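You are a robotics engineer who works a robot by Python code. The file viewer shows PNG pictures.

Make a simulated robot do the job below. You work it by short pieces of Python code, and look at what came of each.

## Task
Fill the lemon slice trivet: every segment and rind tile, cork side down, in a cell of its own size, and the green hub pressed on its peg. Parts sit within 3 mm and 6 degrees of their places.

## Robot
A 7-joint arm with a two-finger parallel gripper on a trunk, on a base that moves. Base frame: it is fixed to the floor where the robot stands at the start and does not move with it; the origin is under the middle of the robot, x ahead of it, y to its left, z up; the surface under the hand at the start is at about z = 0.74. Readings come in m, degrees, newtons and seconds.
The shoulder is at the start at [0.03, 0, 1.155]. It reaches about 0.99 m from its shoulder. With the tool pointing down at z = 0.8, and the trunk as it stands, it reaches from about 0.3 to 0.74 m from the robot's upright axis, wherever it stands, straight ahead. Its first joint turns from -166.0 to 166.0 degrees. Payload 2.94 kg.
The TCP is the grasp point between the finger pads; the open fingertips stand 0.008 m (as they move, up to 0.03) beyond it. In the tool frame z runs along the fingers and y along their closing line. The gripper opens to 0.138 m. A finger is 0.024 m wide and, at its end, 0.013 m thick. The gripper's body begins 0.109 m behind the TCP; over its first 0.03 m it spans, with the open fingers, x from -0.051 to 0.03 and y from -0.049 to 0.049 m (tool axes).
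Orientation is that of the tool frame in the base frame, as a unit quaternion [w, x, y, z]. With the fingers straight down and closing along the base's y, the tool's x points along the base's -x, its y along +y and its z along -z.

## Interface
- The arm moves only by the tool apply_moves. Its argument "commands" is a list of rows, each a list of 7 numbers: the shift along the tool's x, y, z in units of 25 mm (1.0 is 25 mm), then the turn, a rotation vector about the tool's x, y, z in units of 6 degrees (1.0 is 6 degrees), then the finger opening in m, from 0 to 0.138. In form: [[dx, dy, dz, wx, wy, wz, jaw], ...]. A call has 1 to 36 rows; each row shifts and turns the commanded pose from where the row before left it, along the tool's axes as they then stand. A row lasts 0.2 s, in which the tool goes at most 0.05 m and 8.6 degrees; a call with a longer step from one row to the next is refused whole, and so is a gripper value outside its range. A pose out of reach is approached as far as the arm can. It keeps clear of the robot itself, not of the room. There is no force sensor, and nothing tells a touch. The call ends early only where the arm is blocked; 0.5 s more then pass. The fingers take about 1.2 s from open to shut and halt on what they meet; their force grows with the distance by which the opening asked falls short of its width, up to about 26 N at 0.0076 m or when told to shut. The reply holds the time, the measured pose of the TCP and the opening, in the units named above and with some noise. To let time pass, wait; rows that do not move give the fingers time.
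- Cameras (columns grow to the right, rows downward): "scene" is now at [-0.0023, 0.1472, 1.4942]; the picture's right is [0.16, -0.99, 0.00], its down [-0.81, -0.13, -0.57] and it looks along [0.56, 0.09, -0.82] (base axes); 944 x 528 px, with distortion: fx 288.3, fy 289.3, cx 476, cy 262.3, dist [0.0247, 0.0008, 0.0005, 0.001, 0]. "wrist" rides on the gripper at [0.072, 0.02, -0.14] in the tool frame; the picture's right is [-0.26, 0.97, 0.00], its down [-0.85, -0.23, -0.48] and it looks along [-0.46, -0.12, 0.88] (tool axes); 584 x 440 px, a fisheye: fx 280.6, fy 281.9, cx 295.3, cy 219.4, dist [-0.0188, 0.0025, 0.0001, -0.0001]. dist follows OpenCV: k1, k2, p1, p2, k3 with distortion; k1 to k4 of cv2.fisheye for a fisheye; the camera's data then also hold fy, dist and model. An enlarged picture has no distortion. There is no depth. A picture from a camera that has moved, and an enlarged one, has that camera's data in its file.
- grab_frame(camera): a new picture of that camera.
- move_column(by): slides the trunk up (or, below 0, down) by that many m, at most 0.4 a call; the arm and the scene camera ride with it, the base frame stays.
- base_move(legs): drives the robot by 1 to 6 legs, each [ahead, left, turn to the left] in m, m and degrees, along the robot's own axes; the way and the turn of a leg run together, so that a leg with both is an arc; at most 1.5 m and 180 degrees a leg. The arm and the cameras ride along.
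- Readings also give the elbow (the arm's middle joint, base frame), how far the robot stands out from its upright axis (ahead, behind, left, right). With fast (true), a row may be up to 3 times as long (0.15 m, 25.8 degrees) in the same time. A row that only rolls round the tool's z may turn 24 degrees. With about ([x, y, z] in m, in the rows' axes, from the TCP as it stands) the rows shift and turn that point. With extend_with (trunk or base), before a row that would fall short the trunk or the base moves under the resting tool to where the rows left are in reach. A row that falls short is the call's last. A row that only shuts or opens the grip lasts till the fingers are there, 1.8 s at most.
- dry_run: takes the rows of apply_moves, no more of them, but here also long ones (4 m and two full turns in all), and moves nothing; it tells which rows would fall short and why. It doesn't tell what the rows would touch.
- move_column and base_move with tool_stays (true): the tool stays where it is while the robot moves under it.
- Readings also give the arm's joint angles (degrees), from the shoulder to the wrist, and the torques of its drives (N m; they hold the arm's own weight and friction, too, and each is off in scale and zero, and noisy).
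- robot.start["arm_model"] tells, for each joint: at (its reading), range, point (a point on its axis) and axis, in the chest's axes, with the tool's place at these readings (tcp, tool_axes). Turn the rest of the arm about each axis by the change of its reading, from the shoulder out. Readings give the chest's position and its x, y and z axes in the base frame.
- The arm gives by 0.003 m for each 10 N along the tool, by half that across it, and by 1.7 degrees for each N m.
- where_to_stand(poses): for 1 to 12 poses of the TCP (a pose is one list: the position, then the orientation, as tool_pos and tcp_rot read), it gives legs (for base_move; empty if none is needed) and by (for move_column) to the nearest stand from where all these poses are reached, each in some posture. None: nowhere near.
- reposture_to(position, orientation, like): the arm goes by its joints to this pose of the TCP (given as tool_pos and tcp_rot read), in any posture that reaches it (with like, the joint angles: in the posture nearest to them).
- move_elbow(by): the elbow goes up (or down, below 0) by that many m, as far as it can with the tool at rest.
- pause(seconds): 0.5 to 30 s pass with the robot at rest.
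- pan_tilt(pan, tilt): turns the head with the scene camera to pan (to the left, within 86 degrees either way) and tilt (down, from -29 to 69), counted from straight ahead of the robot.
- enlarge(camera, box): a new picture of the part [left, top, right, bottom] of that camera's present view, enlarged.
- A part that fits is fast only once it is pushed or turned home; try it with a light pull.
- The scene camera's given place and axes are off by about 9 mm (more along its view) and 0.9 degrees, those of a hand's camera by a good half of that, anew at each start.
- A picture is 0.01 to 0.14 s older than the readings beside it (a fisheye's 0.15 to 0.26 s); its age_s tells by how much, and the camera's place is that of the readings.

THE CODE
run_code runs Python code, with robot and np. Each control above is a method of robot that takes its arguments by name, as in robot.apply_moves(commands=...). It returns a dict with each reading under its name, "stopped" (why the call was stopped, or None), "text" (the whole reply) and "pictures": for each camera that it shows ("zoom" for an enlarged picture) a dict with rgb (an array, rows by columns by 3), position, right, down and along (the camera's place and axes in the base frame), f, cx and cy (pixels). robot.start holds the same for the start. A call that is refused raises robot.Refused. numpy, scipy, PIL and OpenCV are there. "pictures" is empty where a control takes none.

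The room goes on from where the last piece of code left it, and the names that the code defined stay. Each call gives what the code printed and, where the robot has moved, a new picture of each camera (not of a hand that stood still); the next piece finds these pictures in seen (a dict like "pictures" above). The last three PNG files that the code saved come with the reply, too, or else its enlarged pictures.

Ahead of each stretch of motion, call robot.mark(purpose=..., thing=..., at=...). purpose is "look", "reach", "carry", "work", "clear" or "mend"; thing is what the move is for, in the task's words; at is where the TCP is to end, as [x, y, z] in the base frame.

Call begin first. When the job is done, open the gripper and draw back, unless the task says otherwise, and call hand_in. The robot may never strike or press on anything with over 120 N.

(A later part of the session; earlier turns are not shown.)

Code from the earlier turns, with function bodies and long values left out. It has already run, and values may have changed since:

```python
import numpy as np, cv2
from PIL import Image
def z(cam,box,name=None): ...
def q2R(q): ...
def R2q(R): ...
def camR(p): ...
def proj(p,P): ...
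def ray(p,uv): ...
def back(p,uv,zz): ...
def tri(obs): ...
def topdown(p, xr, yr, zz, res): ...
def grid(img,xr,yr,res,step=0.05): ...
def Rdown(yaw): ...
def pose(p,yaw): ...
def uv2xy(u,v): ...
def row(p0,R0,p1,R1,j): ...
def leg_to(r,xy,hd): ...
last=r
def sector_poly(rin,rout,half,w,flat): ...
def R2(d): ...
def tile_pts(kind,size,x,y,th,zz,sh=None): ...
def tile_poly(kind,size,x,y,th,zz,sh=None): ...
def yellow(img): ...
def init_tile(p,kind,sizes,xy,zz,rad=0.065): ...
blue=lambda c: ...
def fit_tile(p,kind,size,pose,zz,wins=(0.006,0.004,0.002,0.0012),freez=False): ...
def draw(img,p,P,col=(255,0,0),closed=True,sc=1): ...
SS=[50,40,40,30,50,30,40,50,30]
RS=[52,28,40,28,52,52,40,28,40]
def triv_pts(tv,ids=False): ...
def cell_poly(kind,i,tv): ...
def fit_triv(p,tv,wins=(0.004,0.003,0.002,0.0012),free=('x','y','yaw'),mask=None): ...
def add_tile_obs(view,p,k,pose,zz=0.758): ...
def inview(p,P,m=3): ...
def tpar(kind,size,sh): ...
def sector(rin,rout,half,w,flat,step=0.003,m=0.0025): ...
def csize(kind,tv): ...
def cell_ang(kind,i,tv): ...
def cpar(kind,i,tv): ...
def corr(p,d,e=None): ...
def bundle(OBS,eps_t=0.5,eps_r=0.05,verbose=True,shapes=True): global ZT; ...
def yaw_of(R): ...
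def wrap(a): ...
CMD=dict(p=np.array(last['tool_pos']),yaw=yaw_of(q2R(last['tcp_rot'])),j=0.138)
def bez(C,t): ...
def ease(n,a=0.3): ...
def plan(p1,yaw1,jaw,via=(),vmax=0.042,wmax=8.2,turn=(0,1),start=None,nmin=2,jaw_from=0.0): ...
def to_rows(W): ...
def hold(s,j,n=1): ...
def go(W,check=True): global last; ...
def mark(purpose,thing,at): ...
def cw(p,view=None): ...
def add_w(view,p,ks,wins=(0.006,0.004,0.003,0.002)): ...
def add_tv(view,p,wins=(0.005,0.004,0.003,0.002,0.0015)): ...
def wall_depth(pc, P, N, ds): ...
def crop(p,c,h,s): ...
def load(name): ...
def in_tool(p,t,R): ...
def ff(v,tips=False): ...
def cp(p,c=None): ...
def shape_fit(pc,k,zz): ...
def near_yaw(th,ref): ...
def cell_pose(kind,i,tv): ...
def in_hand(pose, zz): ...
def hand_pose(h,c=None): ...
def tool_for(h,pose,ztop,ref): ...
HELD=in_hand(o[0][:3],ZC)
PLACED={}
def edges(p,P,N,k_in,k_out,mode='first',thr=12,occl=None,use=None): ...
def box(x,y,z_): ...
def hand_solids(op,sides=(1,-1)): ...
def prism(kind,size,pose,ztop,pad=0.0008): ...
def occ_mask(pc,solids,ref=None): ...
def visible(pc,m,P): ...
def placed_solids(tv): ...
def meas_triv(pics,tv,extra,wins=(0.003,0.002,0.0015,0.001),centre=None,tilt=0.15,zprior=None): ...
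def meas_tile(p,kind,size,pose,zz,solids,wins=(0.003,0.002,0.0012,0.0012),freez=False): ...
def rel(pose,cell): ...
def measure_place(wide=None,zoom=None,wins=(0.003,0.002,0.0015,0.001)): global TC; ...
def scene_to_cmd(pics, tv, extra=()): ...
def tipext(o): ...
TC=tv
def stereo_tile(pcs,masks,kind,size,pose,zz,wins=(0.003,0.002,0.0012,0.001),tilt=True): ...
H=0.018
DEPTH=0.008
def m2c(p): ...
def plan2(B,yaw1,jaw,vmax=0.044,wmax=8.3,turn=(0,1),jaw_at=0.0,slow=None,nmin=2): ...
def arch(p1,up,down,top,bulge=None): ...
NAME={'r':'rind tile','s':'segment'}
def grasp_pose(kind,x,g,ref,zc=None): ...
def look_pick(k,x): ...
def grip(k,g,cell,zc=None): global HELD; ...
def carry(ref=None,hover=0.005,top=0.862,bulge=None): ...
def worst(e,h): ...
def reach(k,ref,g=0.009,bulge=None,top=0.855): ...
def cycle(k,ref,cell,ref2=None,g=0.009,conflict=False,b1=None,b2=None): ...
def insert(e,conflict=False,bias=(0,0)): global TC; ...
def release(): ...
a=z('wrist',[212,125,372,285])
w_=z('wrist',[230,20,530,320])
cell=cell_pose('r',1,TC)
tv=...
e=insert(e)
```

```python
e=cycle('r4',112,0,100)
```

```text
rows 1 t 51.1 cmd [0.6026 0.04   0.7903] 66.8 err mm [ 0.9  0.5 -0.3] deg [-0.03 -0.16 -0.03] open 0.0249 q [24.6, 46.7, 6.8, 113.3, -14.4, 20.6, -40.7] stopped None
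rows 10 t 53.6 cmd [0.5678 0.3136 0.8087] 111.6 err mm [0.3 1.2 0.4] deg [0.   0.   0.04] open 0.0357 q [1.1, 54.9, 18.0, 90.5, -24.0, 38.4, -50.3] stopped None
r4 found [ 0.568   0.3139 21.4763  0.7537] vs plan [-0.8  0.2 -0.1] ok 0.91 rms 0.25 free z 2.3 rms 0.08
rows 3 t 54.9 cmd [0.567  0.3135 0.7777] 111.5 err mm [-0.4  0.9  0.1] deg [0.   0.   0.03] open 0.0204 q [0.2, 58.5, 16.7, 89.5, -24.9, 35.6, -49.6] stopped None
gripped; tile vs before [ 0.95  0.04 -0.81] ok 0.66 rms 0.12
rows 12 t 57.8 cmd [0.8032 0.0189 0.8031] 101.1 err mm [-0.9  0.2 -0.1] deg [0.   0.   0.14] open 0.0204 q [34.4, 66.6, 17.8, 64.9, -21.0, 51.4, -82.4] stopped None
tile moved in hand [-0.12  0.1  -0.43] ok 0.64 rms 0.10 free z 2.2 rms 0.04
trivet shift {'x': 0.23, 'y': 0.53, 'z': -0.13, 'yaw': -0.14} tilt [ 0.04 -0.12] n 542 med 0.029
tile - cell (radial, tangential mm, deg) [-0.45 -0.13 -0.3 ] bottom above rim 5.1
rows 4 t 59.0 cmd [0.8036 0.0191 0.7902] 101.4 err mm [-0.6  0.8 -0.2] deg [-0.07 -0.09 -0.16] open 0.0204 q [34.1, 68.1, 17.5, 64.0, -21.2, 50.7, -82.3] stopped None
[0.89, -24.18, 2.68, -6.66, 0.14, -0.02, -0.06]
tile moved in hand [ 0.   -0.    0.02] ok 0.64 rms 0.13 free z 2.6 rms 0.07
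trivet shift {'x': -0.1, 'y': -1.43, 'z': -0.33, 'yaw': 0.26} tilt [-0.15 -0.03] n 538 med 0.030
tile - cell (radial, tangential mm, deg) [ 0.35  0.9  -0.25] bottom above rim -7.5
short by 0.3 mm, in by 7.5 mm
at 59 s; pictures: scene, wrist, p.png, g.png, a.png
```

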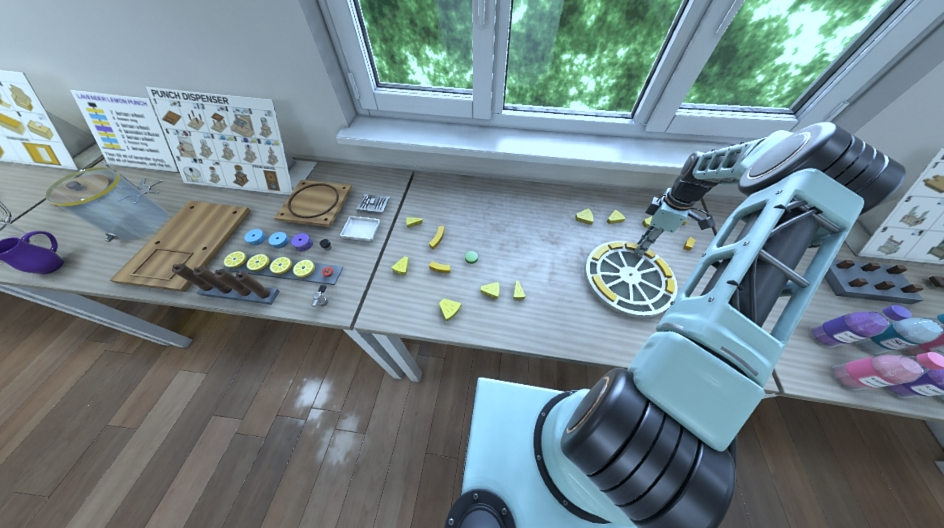

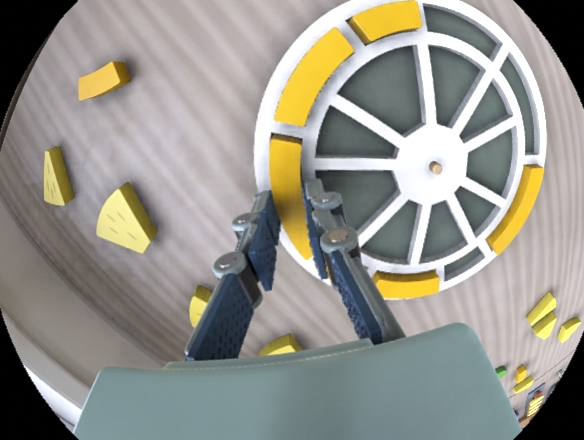

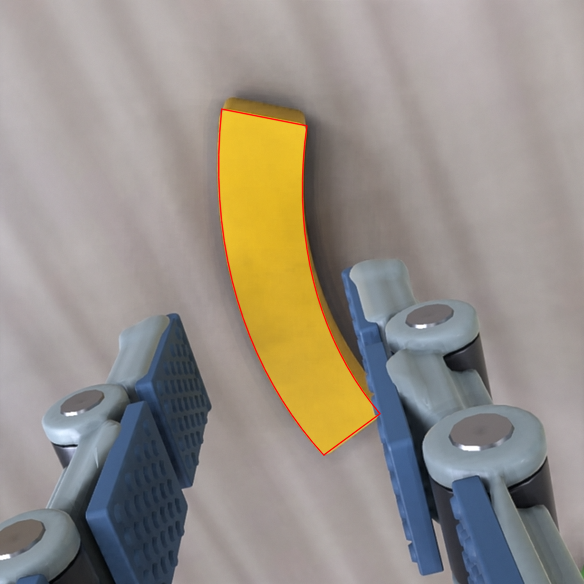

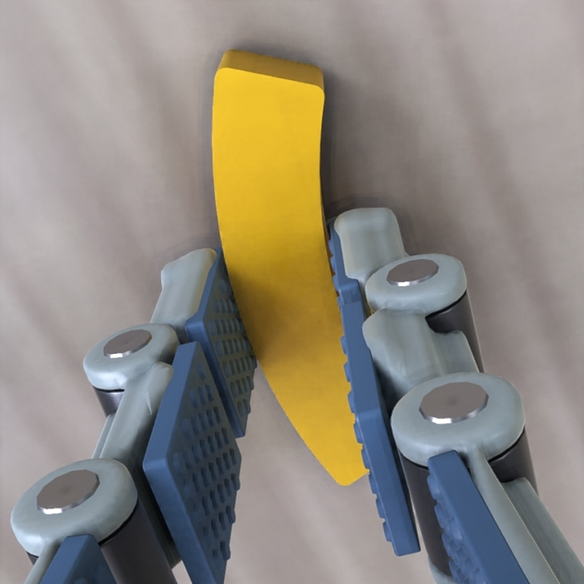

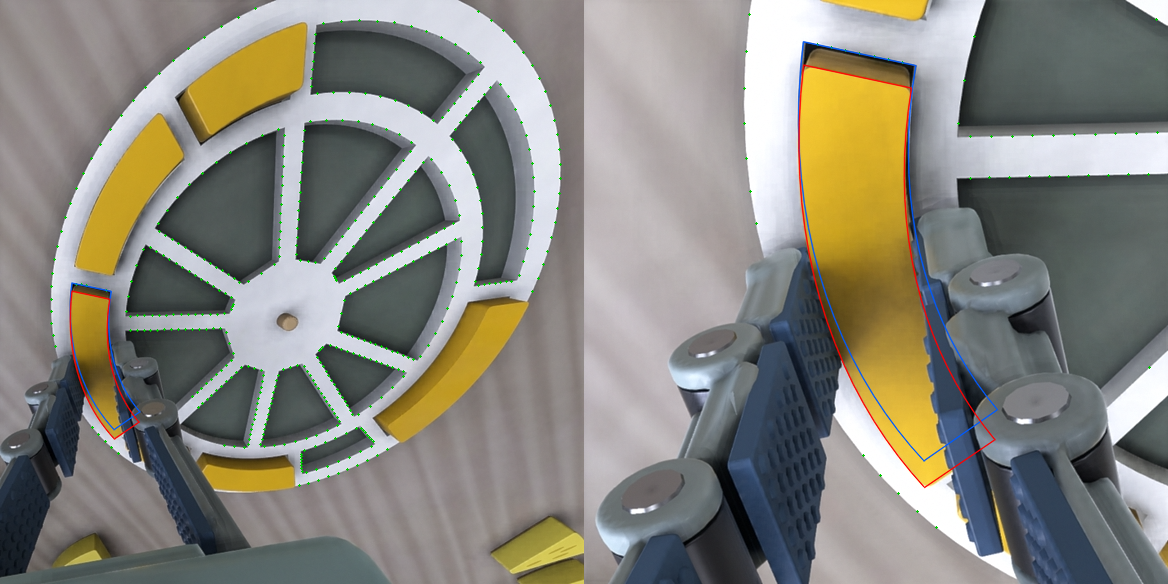

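```python
e=cycle('r1',21,5,-60)
```

```text
rows 1 t 59.5 cmd [0.8036 0.0191 0.7902] 101.4 err mm [-0.3  0.6 -0.2] deg [-0.07 -0.09 -0.16] open 0.0258 q [34.1, 68.2, 17.5, 63.9, -21.2, 50.7, -82.3] stopped None
rows 18 t 63.7 cmd [0.4298 0.5313 0.8087] 21.1 err mm [-1.8 -0.1 -0.8] deg [-0.04  0.23 -0.02] open 0.0357 q [-35.6, 67.5, -2.4, 59.2, 3.1, 53.5, 44.3] stopped None
r1 found [  0.4324   0.5294 291.1469   0.7537] vs plan [1.6 1.8 0. ] ok 0.96 rms 0.17 free z 1.5 rms 0.06
rows 3 t 65.2 cmd [0.432  0.5305 0.7777] 21.1 err mm [-0.6 -1.4 -1.4] deg [0.23 0.04 0.17] open 0.0206 q [-35.5, 70.4, -2.4, 58.6, 3.0, 50.7, 44.1] stopped None
gripped; tile vs before [ 0.77 -0.32 -1.41] ok 0.66 rms 0.11
rows 17 t 69.1 cmd [ 0.6104 -0.0536  0.803 ] -58.2 err mm [ 0.8 -0.3 -1.6] deg [-0.16 -0.04  0.06] open 0.0206 q [19.9, 45.3, -13.4, 114.4, 24.5, 23.1, 38.3] stopped None
tile moved in hand [-0.01 -0.04  0.09] ok 0.66 rms 0.15 free z 2.8 rms 0.07
trivet shift {'x': 0.33, 'y': -0.4, 'z': -0.31, 'yaw': -0.43} tilt [0.08 0.32] n 453 med 0.027
tile - cell (radial, tangential mm, deg) [0.07 0.24 0.51] bottom above rim 5.3
rows 4 t 70.1 cmd [ 0.6103 -0.0534  0.7898] -58.7 err mm [0.2 0.5 1.2] deg [-0.26  0.01  0.16] open 0.0206 q [20.4, 47.0, -12.6, 114.0, 25.3, 21.7, 38.2] stopped None
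[0.21, -18.1, -0.87, -3.6, 0.25, -0.23, 0.0]
tile moved in hand [ 0.02 -0.02  0.  ] ok 0.66 rms 0.11 free z 2.3 rms 0.05
trivet shift {'x': -0.4, 'y': -0.52, 'z': -0.31, 'yaw': 0.11} tilt [0.16 0.26] n 429 med 0.030
tile - cell (radial, tangential mm, deg) [-0.59 -0.46 -0.1 ] bottom above rim -7.5
short by 0.3 mm, in by 7.5 mm
at 70 s; pictures: scene, wrist, p.png, g.png, a.png
```

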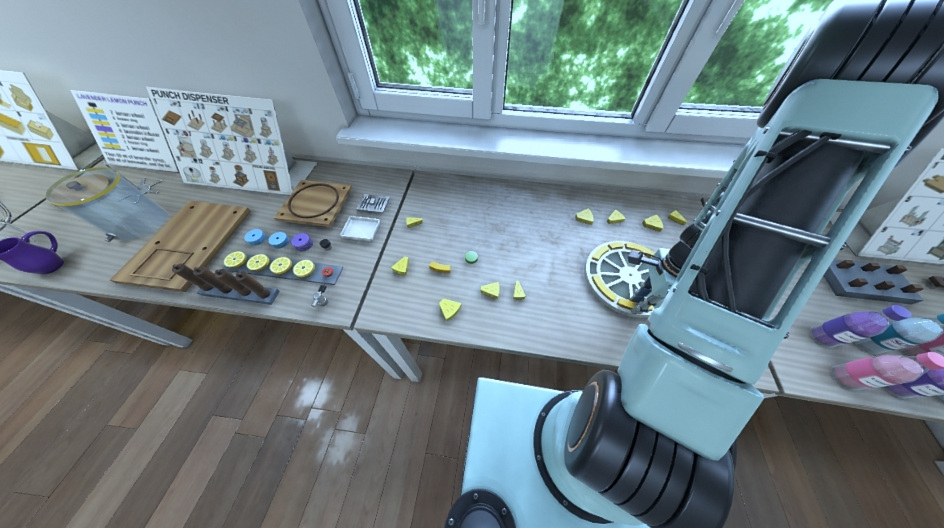

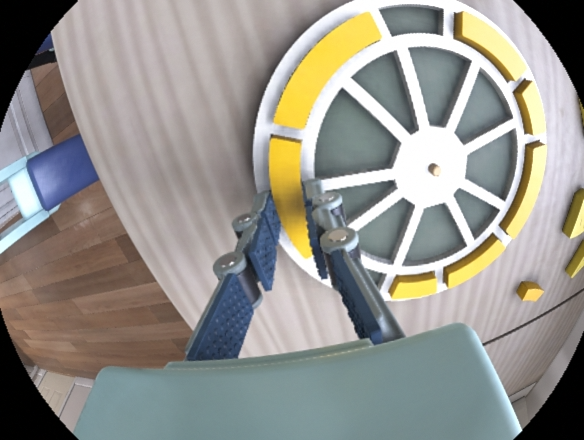

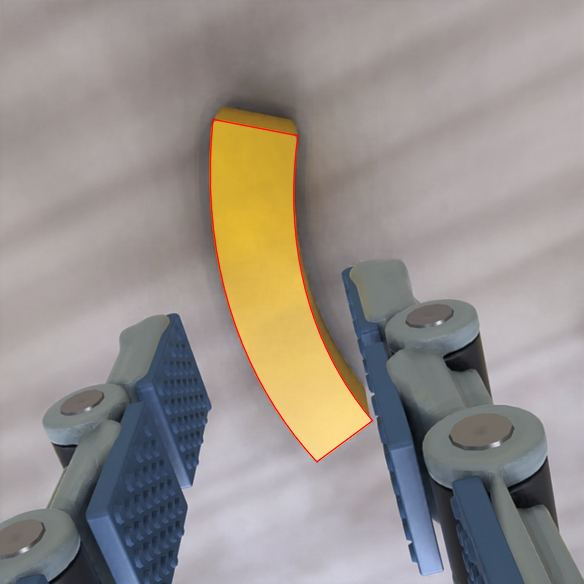

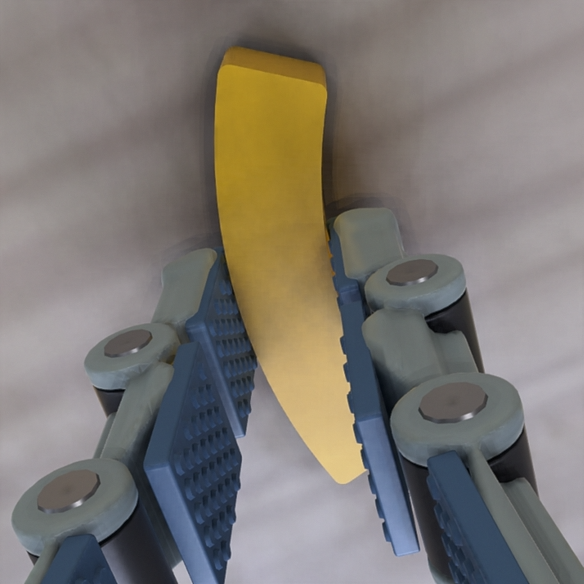

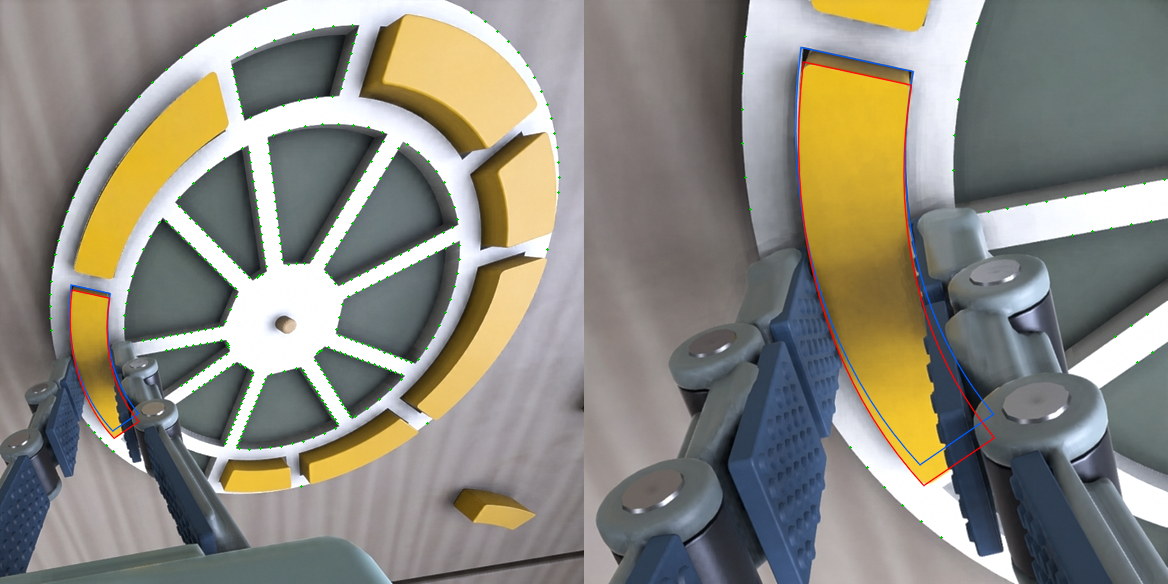

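```python
e=cycle('r3',-63,6,-14)
```

```text
rows 1 t 70.7 cmd [ 0.6103 -0.0534  0.7898] -58.7 err mm [0.3 0.5 1.1] deg [-0.26  0.01  0.16] open 0.0256 q [20.4, 47.1, -12.6, 114.0, 25.3, 21.7, 38.2] stopped None
rows 16 t 74.4 cmd [0.3497 0.4432 0.8087] -63.0 err mm [-1.4 -0.  -0. ] deg [0.   0.   0.06] open 0.0358 q [-55.0, 55.1, -22.8, 92.6, 30.6, 38.7, 112.1] stopped None
r3 found [  0.3498   0.4408 207.0209   0.7537] vs plan [-0.1  2.2  0. ] ok 1.00 rms 0.33 free z -0.7 rms 0.32
rows 3 t 75.6 cmd [0.3508 0.4413 0.7777] -63.0 err mm [-1.1 -1.1 -0.2] deg [0.06 0.1  0.05] open 0.0204 q [-53.7, 58.3, -21.1, 92.1, 31.9, 35.6, 110.8] stopped None
gripped; tile vs before [ 0.61 -1.47 -0.79] ok 0.67 rms 0.23
rows 18 t 79.7 cmd [ 0.6766 -0.1034  0.8026] -13.2 err mm [ 0.9  0.9 -0.5] deg [-0.32  0.27  0.18] open 0.0204 q [33.0, 50.1, -5.0, 99.9, 7.2, 30.6, 3.1] stopped None
tile moved in hand [-0.11  0.18 -0.48] ok 0.65 rms 0.12 free z -0.3 rms 0.13
trivet shift {'x': -0.38, 'y': 0.36, 'z': 0.07, 'yaw': 0.01} tilt [0.32 0.3 ] n 466 med 0.026
tile - cell (radial, tangential mm, deg) [ 0.14  0.62 -0.49] bottom above rim 4.9
rows 4 t 80.6 cmd [ 0.676  -0.1031  0.7899] -12.7 err mm [1.7 0.1 0.4] deg [ 0.09 -0.24  0.26] open 0.0204 q [33.7, 51.4, -4.4, 100.0, 7.3, 28.6, 2.2] stopped None
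[0.52, -20.75, 0.1, -4.31, 0.15, -0.16, 0.0]
tile moved in hand [0.03 0.01 0.04] ok 0.65 rms 0.15 free z -0.4 rms 0.14
trivet shift {'x': -0.07, 'y': -0.27, 'z': -1.41, 'yaw': 0.07} tilt [-0.26  0.03] n 441 med 0.028
tile - cell (radial, tangential mm, deg) [-0.25 -0.13 -0.03] bottom above rim -6.4
short by 1.4 mm, in by 6.4 mm
at 81 s; pictures: scene, wrist, p.png, g.png, a.png
```

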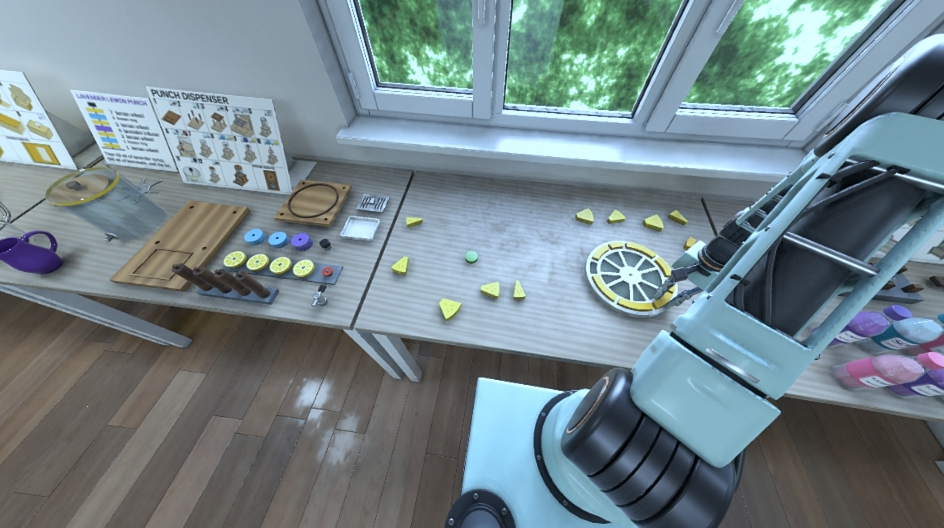

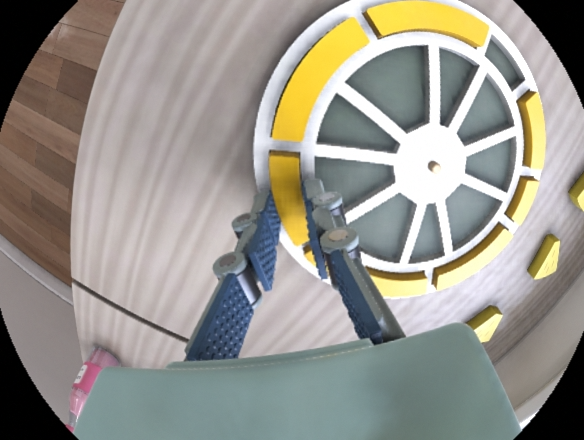

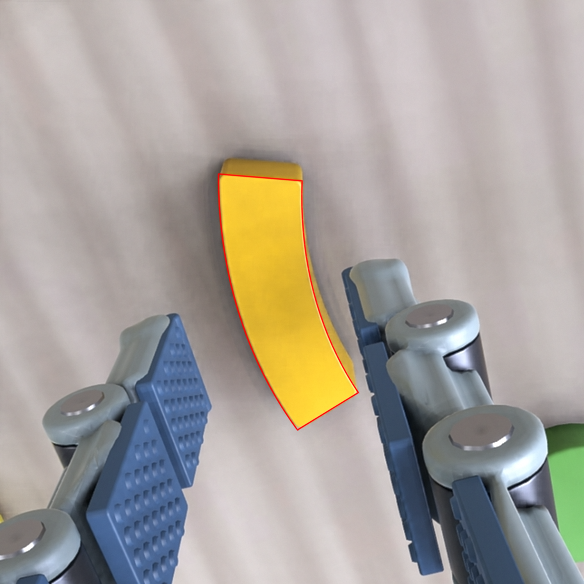

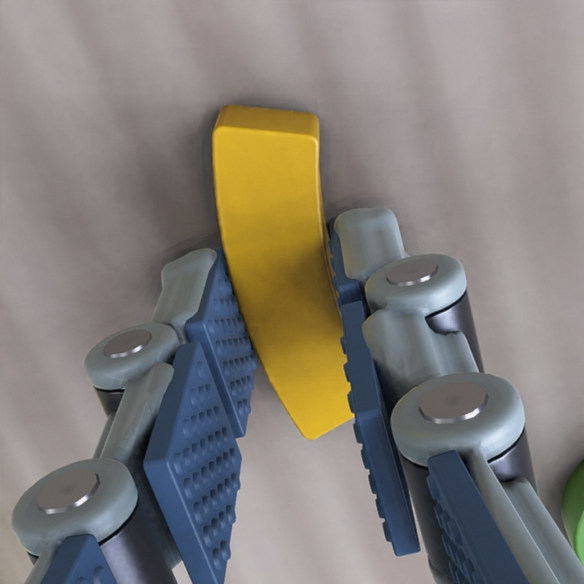

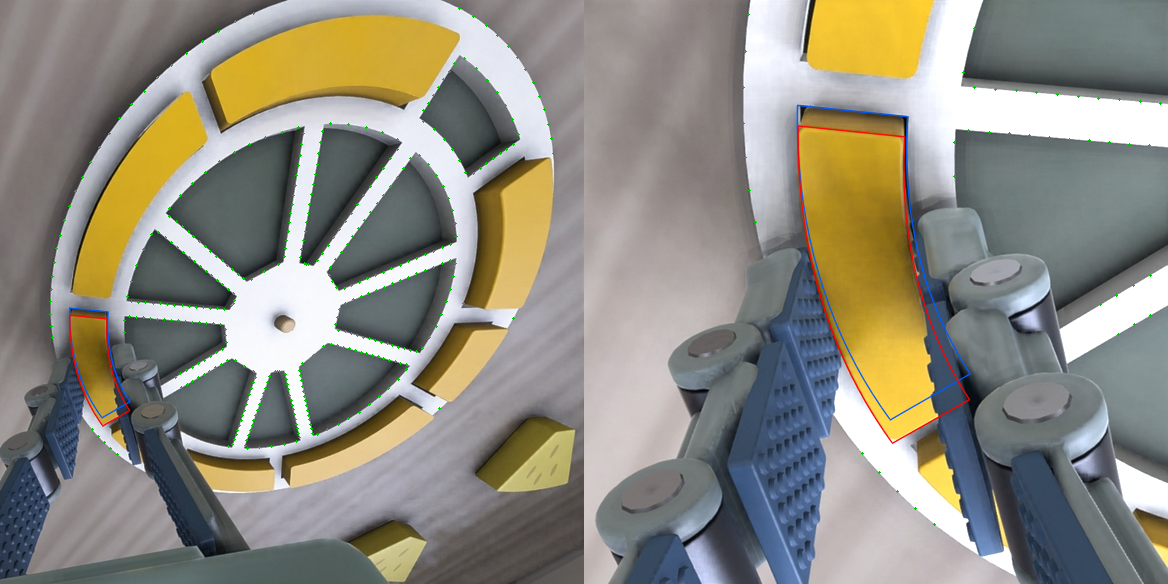

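```python
release(); reach('sD',37,0.006); grip('sD',0.006,6)
s=z('scene',[455,255,525,315])
```

```text
rows 1 t 81.2 cmd [ 0.676  -0.1031  0.7899] -12.7 err mm [ 1.6 -0.3  0.6] deg [-0.11  0.01  0.26] open 0.0248 q [33.4, 51.5, -4.6, 99.8, 7.2, 29.0, 2.4] stopped None
rows 14 t 84.4 cmd [0.3928 0.2803 0.8093] 37.3 err mm [-0.9  0.4  0.1] deg [-0.47 -0.04  0.03] open 0.0697 q [-25.3, 41.4, 0.3, 120.2, -1.3, 18.8, 21.9] stopped None
sD found [  0.394    0.281  307.6279   0.7537] vs plan [-0.4  1.4  0.3] ok 1.00 rms 0.13 free z -1.2 rms 0.04
rows 3 t 85.7 cmd [0.3936 0.2815 0.7813] 37.6 err mm [-0.  -0.3 -0.6] deg [-0.25  0.03  0.18] open 0.0541 q [-25.1, 45.8, 0.4, 118.7, -1.5, 15.8, 21.4] stopped None
gripped; tile vs before [ 0.71 -0.33 -0.55] ok 0.94 rms 0.06
at 86 s; pictures: scene, wrist, p.png, g.png
```

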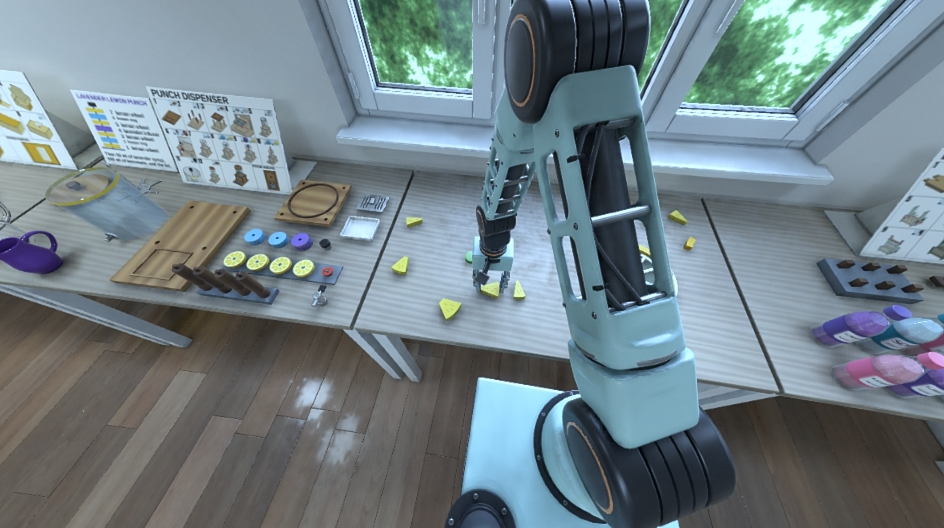

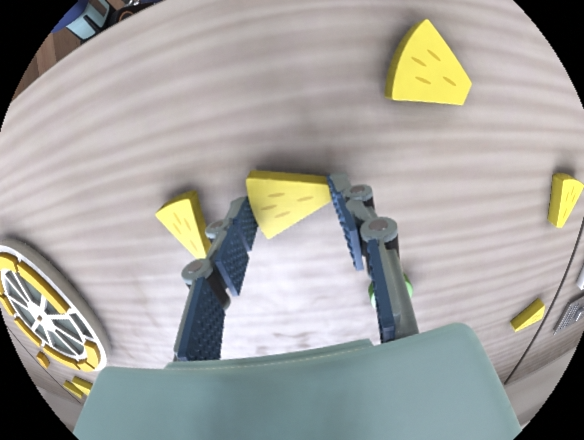

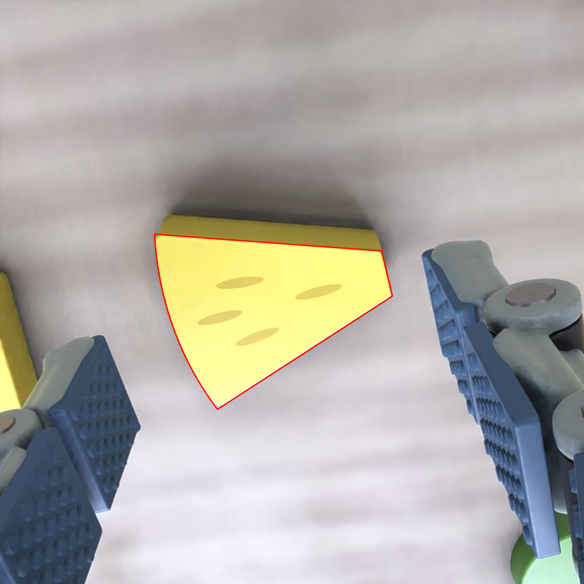

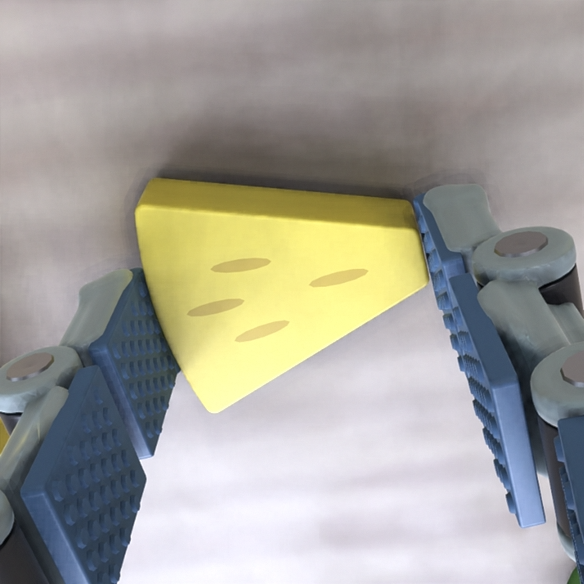

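```python
e=carry(-13)
s=z('scene',[610,255,690,320]); Image.fromarray(s['rgb']).save('b.png')
```

```text
rows 14 t 89.1 cmd [ 0.6874 -0.0576  0.8063] -12.3 err mm [-0.6 -0.8 -0.2] deg [-0.02 -0.23  0.14] open 0.0541 q [27.1, 50.5, -6.3, 98.3, 9.3, 31.6, 5.7] stopped None
tile moved in hand [-0.14 -0.04 -0.07] ok 0.94 rms 0.05 free z 0.1 rms 0.05
trivet shift {'x': 0.32, 'y': -0.25, 'z': 1.23, 'yaw': -0.05} tilt [-0.29  0.07] n 342 med 0.037
tile - cell (radial, tangential mm, deg) [-0.31 -0.35 -0.01] bottom above rim 3.8
at 89 s; pictures: scene, wrist, a.png, b.png
```

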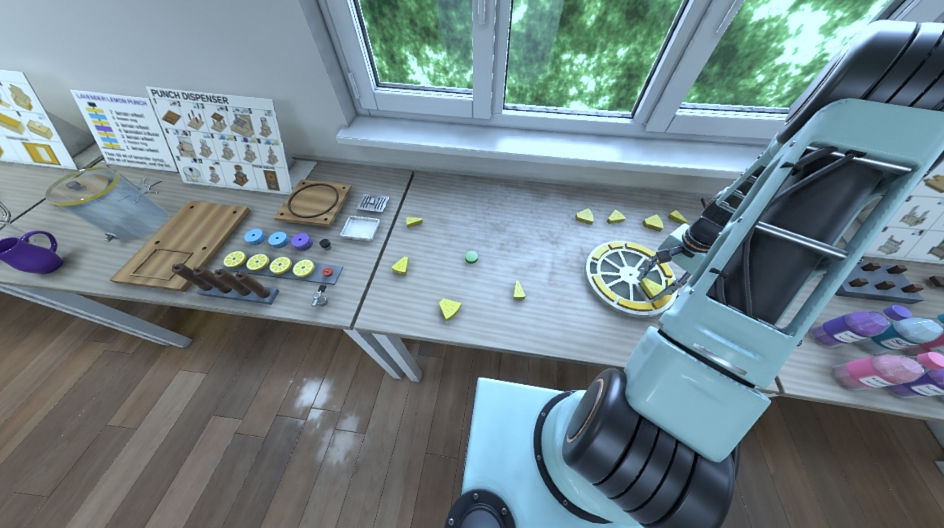

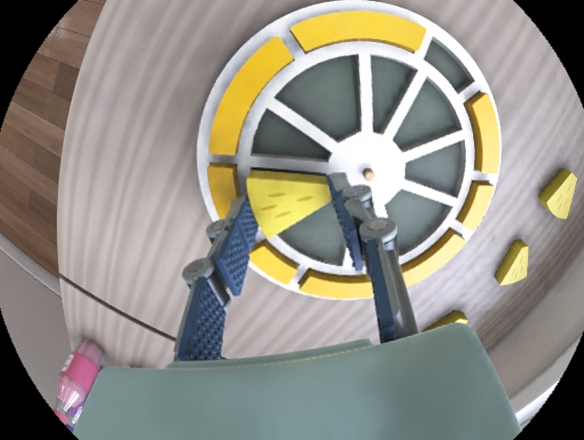

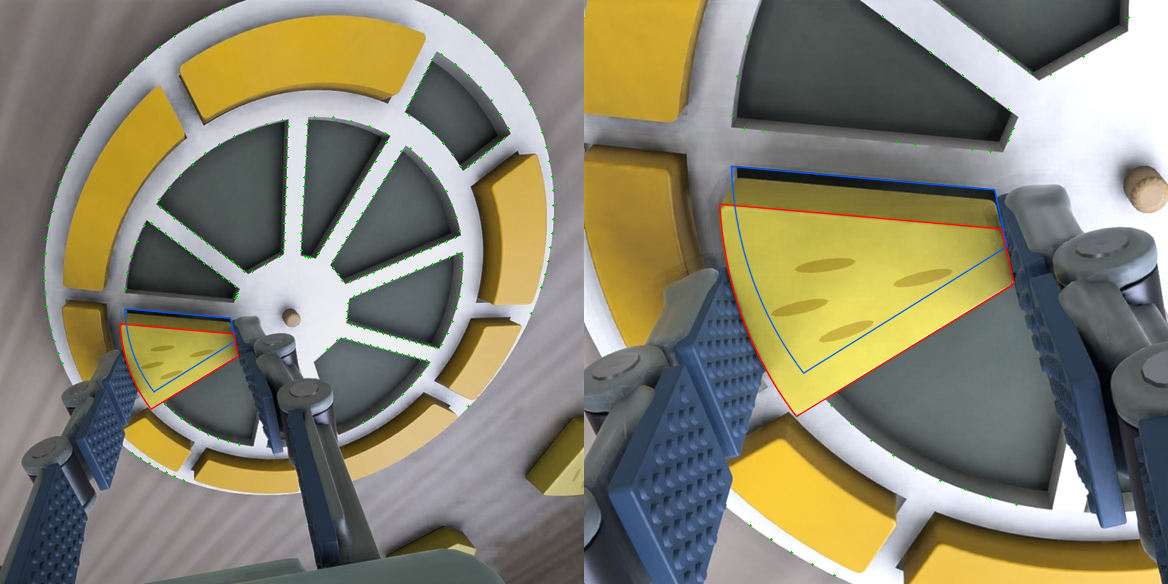

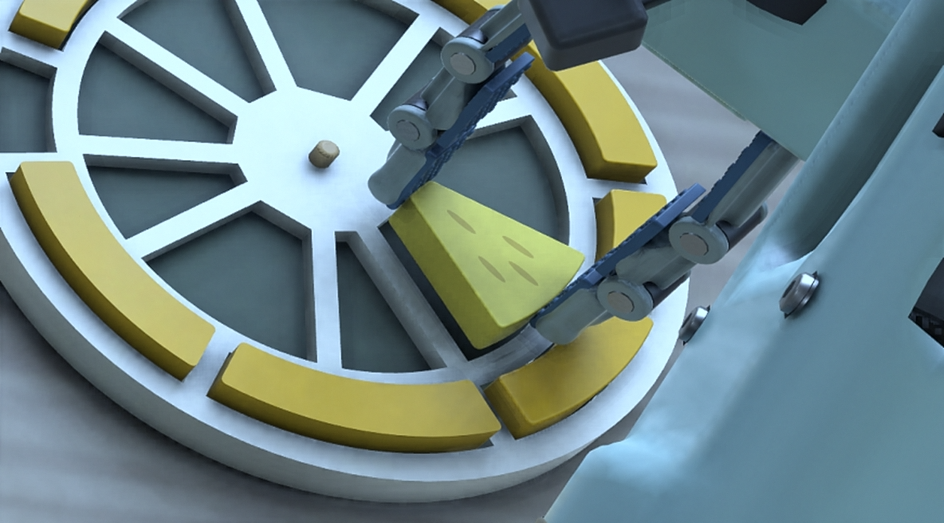

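```python
def insert(e,conflict=False,bias=(0,0),margin=0.0005):
    global TC
    h=HELD; aim=cell_pose(h['kind'],h['cell'],TC); aim[:2]+=R2(aim[2])@np.array(bias)*1e-3
    ztop=TC['z']+(H-DEPTH+h['g']+margin if conflict else max(H-DEPTH+0.0002,h['g']+0.001))
    p1,y1=tool_for(h,aim,ztop,CMD['yaw']); z0=TC['z']; d=CMD['p'][2]-p1[2]; gap=hand_pose(h)[1]-H-TC['z']
    d1=min(max(gap-0.002,0.0005),d*0.6); zs=[d1,d1+(d-d1)*0.45,d-0.0006,d] if d-d1>0.005 else [d1,d-0.0005,d]
    go([dict(p=np.r_[p1[:2],CMD['p'][2]-f],yaw=y1,j=CMD['j']) for f in zs]); print(last['joint torques'])
    e=measure_place()[0]; h['short']=z0-TC['z']; h['depth']=TC['z']-(hand_pose(h)[1]-H); h['z0']=z0
    print('short by %.1f mm, in by %.1f mm'%(h['short']*1000,h['depth']*1000))
    return e
e=insert(e,True)
s=z('scene',[610,255,690,320]); Image.fromarray(s['rgb']).save('b.png')
```

```text
rows 3 t 89.8 cmd [ 0.6877 -0.058   0.801 ] -12.3 err mm [0.1 0.2 0.2] deg [-0.02 -0.23  0.13] open 0.0541 q [27.2, 51.0, -6.2, 98.1, 9.3, 31.1, 5.6] stopped None
[0.59, -20.02, 0.03, -4.67, 0.17, -0.18, 0.01]
tile moved in hand [ 0.03 -0.08  0.04] ok 0.94 rms 0.07 free z -0.2 rms 0.05
trivet shift {'x': 0.26, 'y': 0.33, 'z': -1.09, 'yaw': 0.02} tilt [-0.19  0.09] n 363 med 0.033
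tile - cell (radial, tangential mm, deg) [ 0.41 -0.28  0.03] bottom above rim -0.4
short by 1.1 mm, in by 0.4 mm
at 90 s; pictures: scene, wrist, a.png, b.png
```

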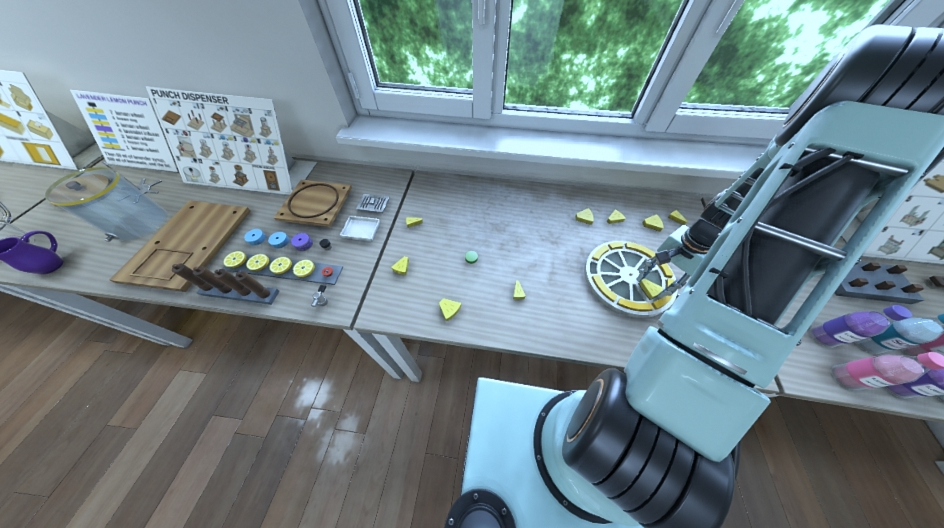

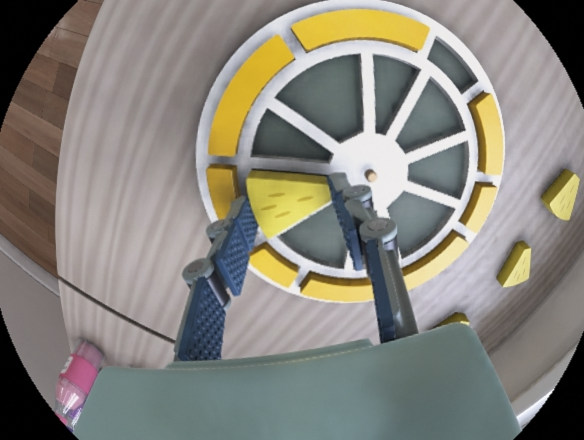

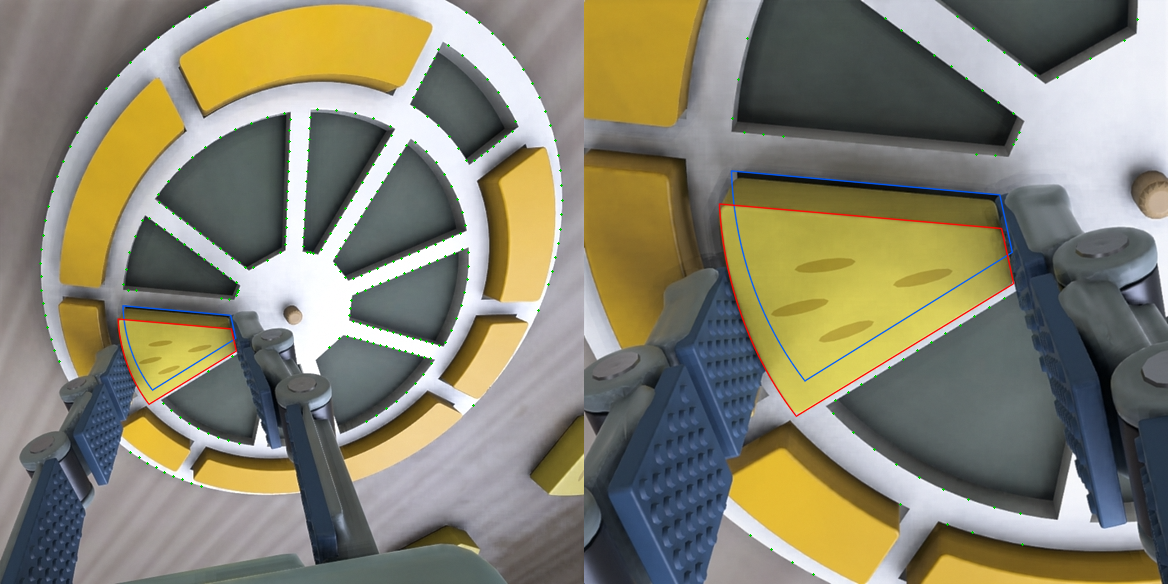

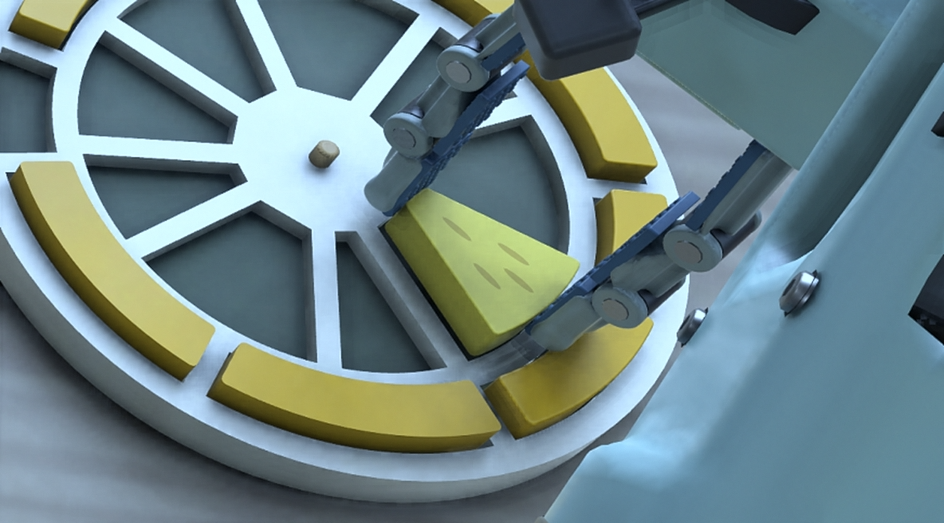

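```python
def check_seat(kind,i,scene=True):
    global TC
    size=(SS if kind=='s' else RS)[i]; op=last['opening']; zm=z('wrist',[212,125,372,285]); Wf=robot.grab_frame(camera='wrist')['pictures']['wrist']
    c=proj(cp(Wf),np.array([TC['x'],TC['y'],TC['z']])); c=(c*0.6+np.array([292,205])*0.4)
    bx=np.array([c[0]-150,c[1]-150,c[0]+150,c[1]+150]); bx[[0,2]]+=max(0,-bx[0])-max(0,bx[2]-584); bx[[1,3]]+=max(0,-bx[1])-max(0,bx[3]-440)
    wd=z('wrist',[int(v) for v in bx]); cell=cell_pose(kind,i,TC)
    tv,tl,n,med,D=meas_triv([wd,zm],TC,hand_solids(op),centre=cell[:2]); cell=cell_pose(kind,i,tv); pc=cp(zm)
    x_,oks,med2,Pp=stereo_tile([pc],[occ_mask(pc,hand_solids(op))],kind,size,cell,tv['z']+0.0105,wins=(0.003,0.002,0.0012),tilt=False)
    o=meas_tile(zm,kind,size,cell,tv['z']+0.010,hand_solids(op))
    print('hand z err %.1f'%((TC['z']-tv['z'])*1000),'| seat: if 10 proud',rel(o[0],cell).round(2),'rms %.2f'%o[2],'| free: proud %.1f'%((x_[3]-tv['z'])*1000),rel(x_,cell).round(2),oks,round(med2,2))
    im=zm['rgb'].copy(); draw(im,pc,tile_poly(kind,size,*cell,tv['z']+0.010)); Image.fromarray(np.hstack([wd['rgb'],im])).save('s.png')
    return (x_[3]-tv['z'])*1000,rel(o[0],cell),o[2]
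release(); check_seat('s',6)
s=z('scene',[610,255,690,320]); Image.fromarray(s['rgb']).save('b.png')
```

```text
rows 1 t 90.4 cmd [ 0.6877 -0.058   0.801 ] -12.3 err mm [-0.   0.2 -0. ] deg [-0.02 -0.23  0.13] open 0.0589 q [27.2, 51.0, -6.2, 98.1, 9.3, 31.1, 5.6] stopped None
hand z err 0.7 | seat: if 10 proud [-0.28  0.21 -1.74] rms 0.18 | free: proud 8.9 [-0.08  0.65 -1.72] [np.float64(1.0)] 0.06
at 90 s; pictures: scene, wrist, s.png, b.png
```

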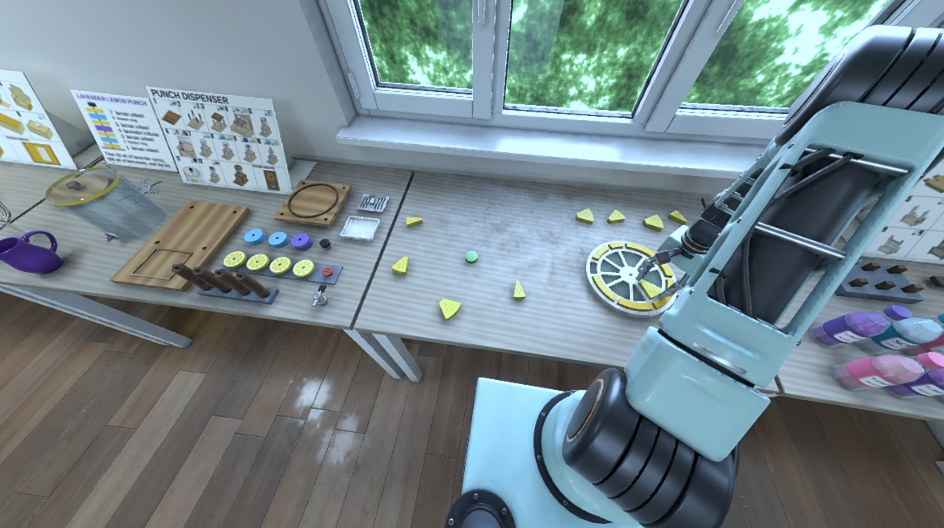

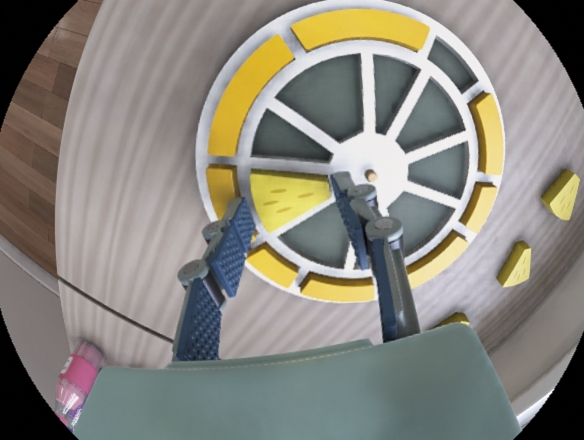

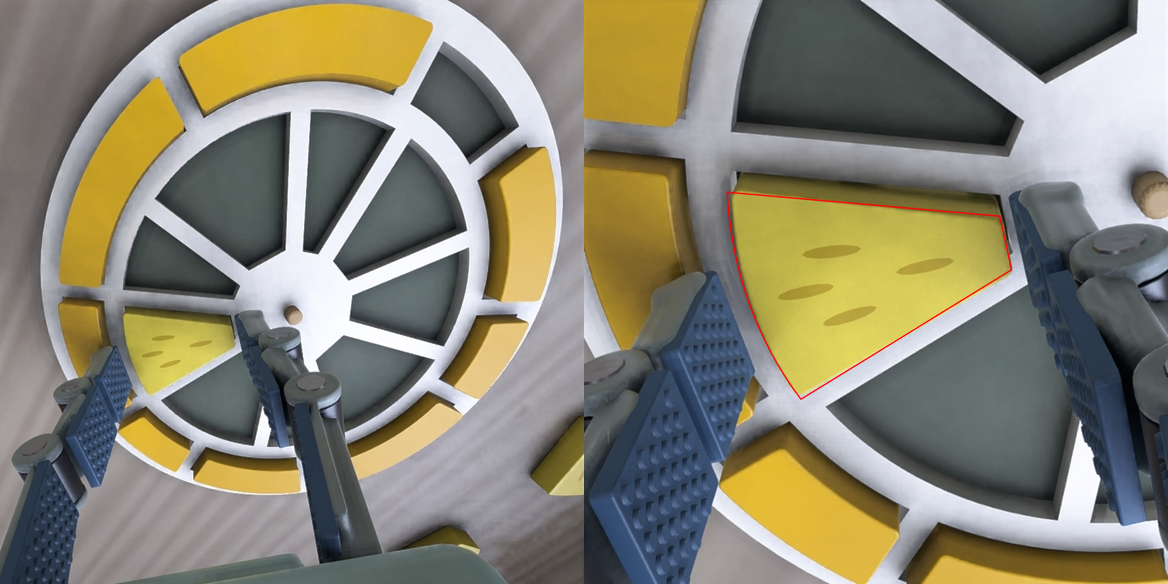

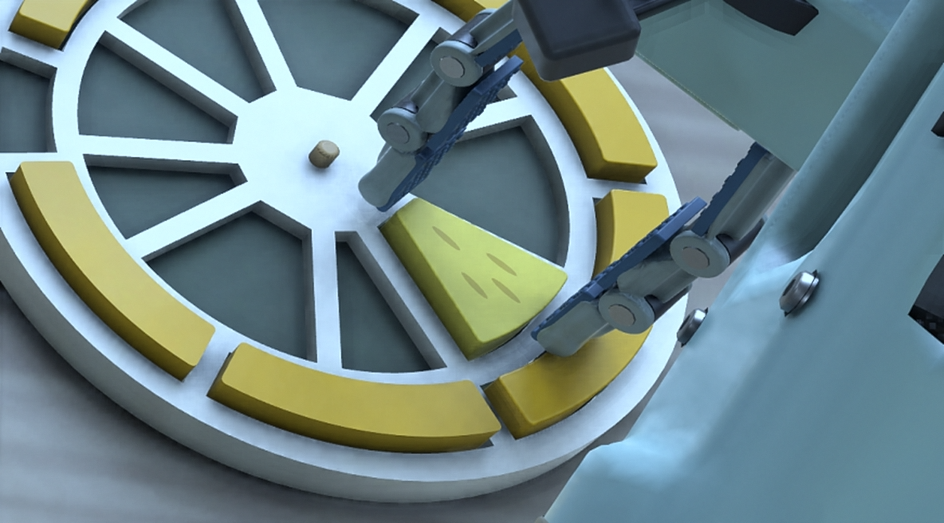

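```python
def seg(k,ref,cell,ref2,g=0.006,conflict=True,b1=None,b2=None):
    reach(k,ref,g,bulge=b1); grip(k,g,cell); e=carry(ref2,bulge=b2)
    assert worst(e,HELD)<4,'far off'
    e=insert(e,conflict)
    assert worst(e,HELD)<1.3 and HELD['depth']>-0.001,'check before letting go'
    release(); return check_seat(HELD['kind'],cell)
seg('sB',110,1,-23)
```

```text
rows 19 t 94.7 cmd [0.2809 0.5367 0.8093] 110.2 err mm [-2.   0.1 -0.2] deg [-0.23 -0.12  0.04] open 0.0696 q [-37.7, 62.6, 17.3, 72.5, -21.0, 48.1, -17.3] stopped None
sB found [  0.2806   0.5386 200.3963   0.7537] vs plan [-1.  -1.8  0.2] ok 1.00 rms 0.20 free z 1.2 rms 0.18
rows 3 t 95.9 cmd [0.2812 0.5388 0.7813] 110.4 err mm [-1.9  0.   0. ] deg [ 0.03 -0.16  0.13] open 0.0539 q [-38.2, 66.0, 16.8, 70.6, -21.5, 46.5, -17.7] stopped None
gripped; tile vs before [-0.83  0.12 -0.08] ok 0.94 rms 0.21
rows 19 t 100.2 cmd [0.7237 0.0533 0.8075] -22.8 err mm [ 1.4  1.4 -0.4] deg [-0.11  0.02  0.22] open 0.0539 q [13.1, 55.8, -10.6, 86.0, 13.8, 39.4, 25.4] stopped None
tile moved in hand [ 0.07 -0.1  -0.25] ok 0.91 rms 0.16 free z 0.3 rms 0.15
trivet shift {'x': -0.82, 'y': -0.79, 'z': -0.5, 'yaw': 0.09} tilt [0.22 0.21] n 332 med 0.036
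tile - cell (radial, tangential mm, deg) [ 1.12 -0.64 -0.34] bottom above rim 5.5
rows 3 t 101.0 cmd [0.7227 0.0525 0.8005] -22.5 err mm [-0.3 -0.3 -0.6] deg [-0.11  0.02 -0.01] open 0.0539 q [13.3, 56.4, -10.5, 86.3, 13.8, 38.5, 25.1] stopped None
[0.49, -22.07, -0.66, -5.13, 0.21, -0.13, -0.05]
tile moved in hand [ 0.02  0.01 -0.04] ok 0.91 rms 0.17 free z 0.5 rms 0.16
trivet shift {'x': 0.38, 'y': -0.22, 'z': -1.22, 'yaw': 0.18} tilt [-0.01  0.26] n 326 med 0.047
tile - cell (radial, tangential mm, deg) [ 0.08  0.27 -0.22] bottom above rim -0.3
short by 1.2 mm, in by 0.3 mm
rows 1 t 101.6 cmd [0.7227 0.0525 0.8005] -22.5 err mm [-0.4 -0.3 -0.6] deg [-0.13 -0.09  0.21] open 0.0586 q [13.3, 56.4, -10.4, 86.4, 13.7, 38.5, 24.8] stopped None
hand z err 0.4 | seat: if 10 proud [ 0.25 -0.31 -0.65] rms 0.25 | free: proud 8.2 [ 0.05 -1.05 -0.63] [np.float64(1.0)] 0.08
at 102 s; pictures: scene, wrist, g.png, a.png, s.png
```

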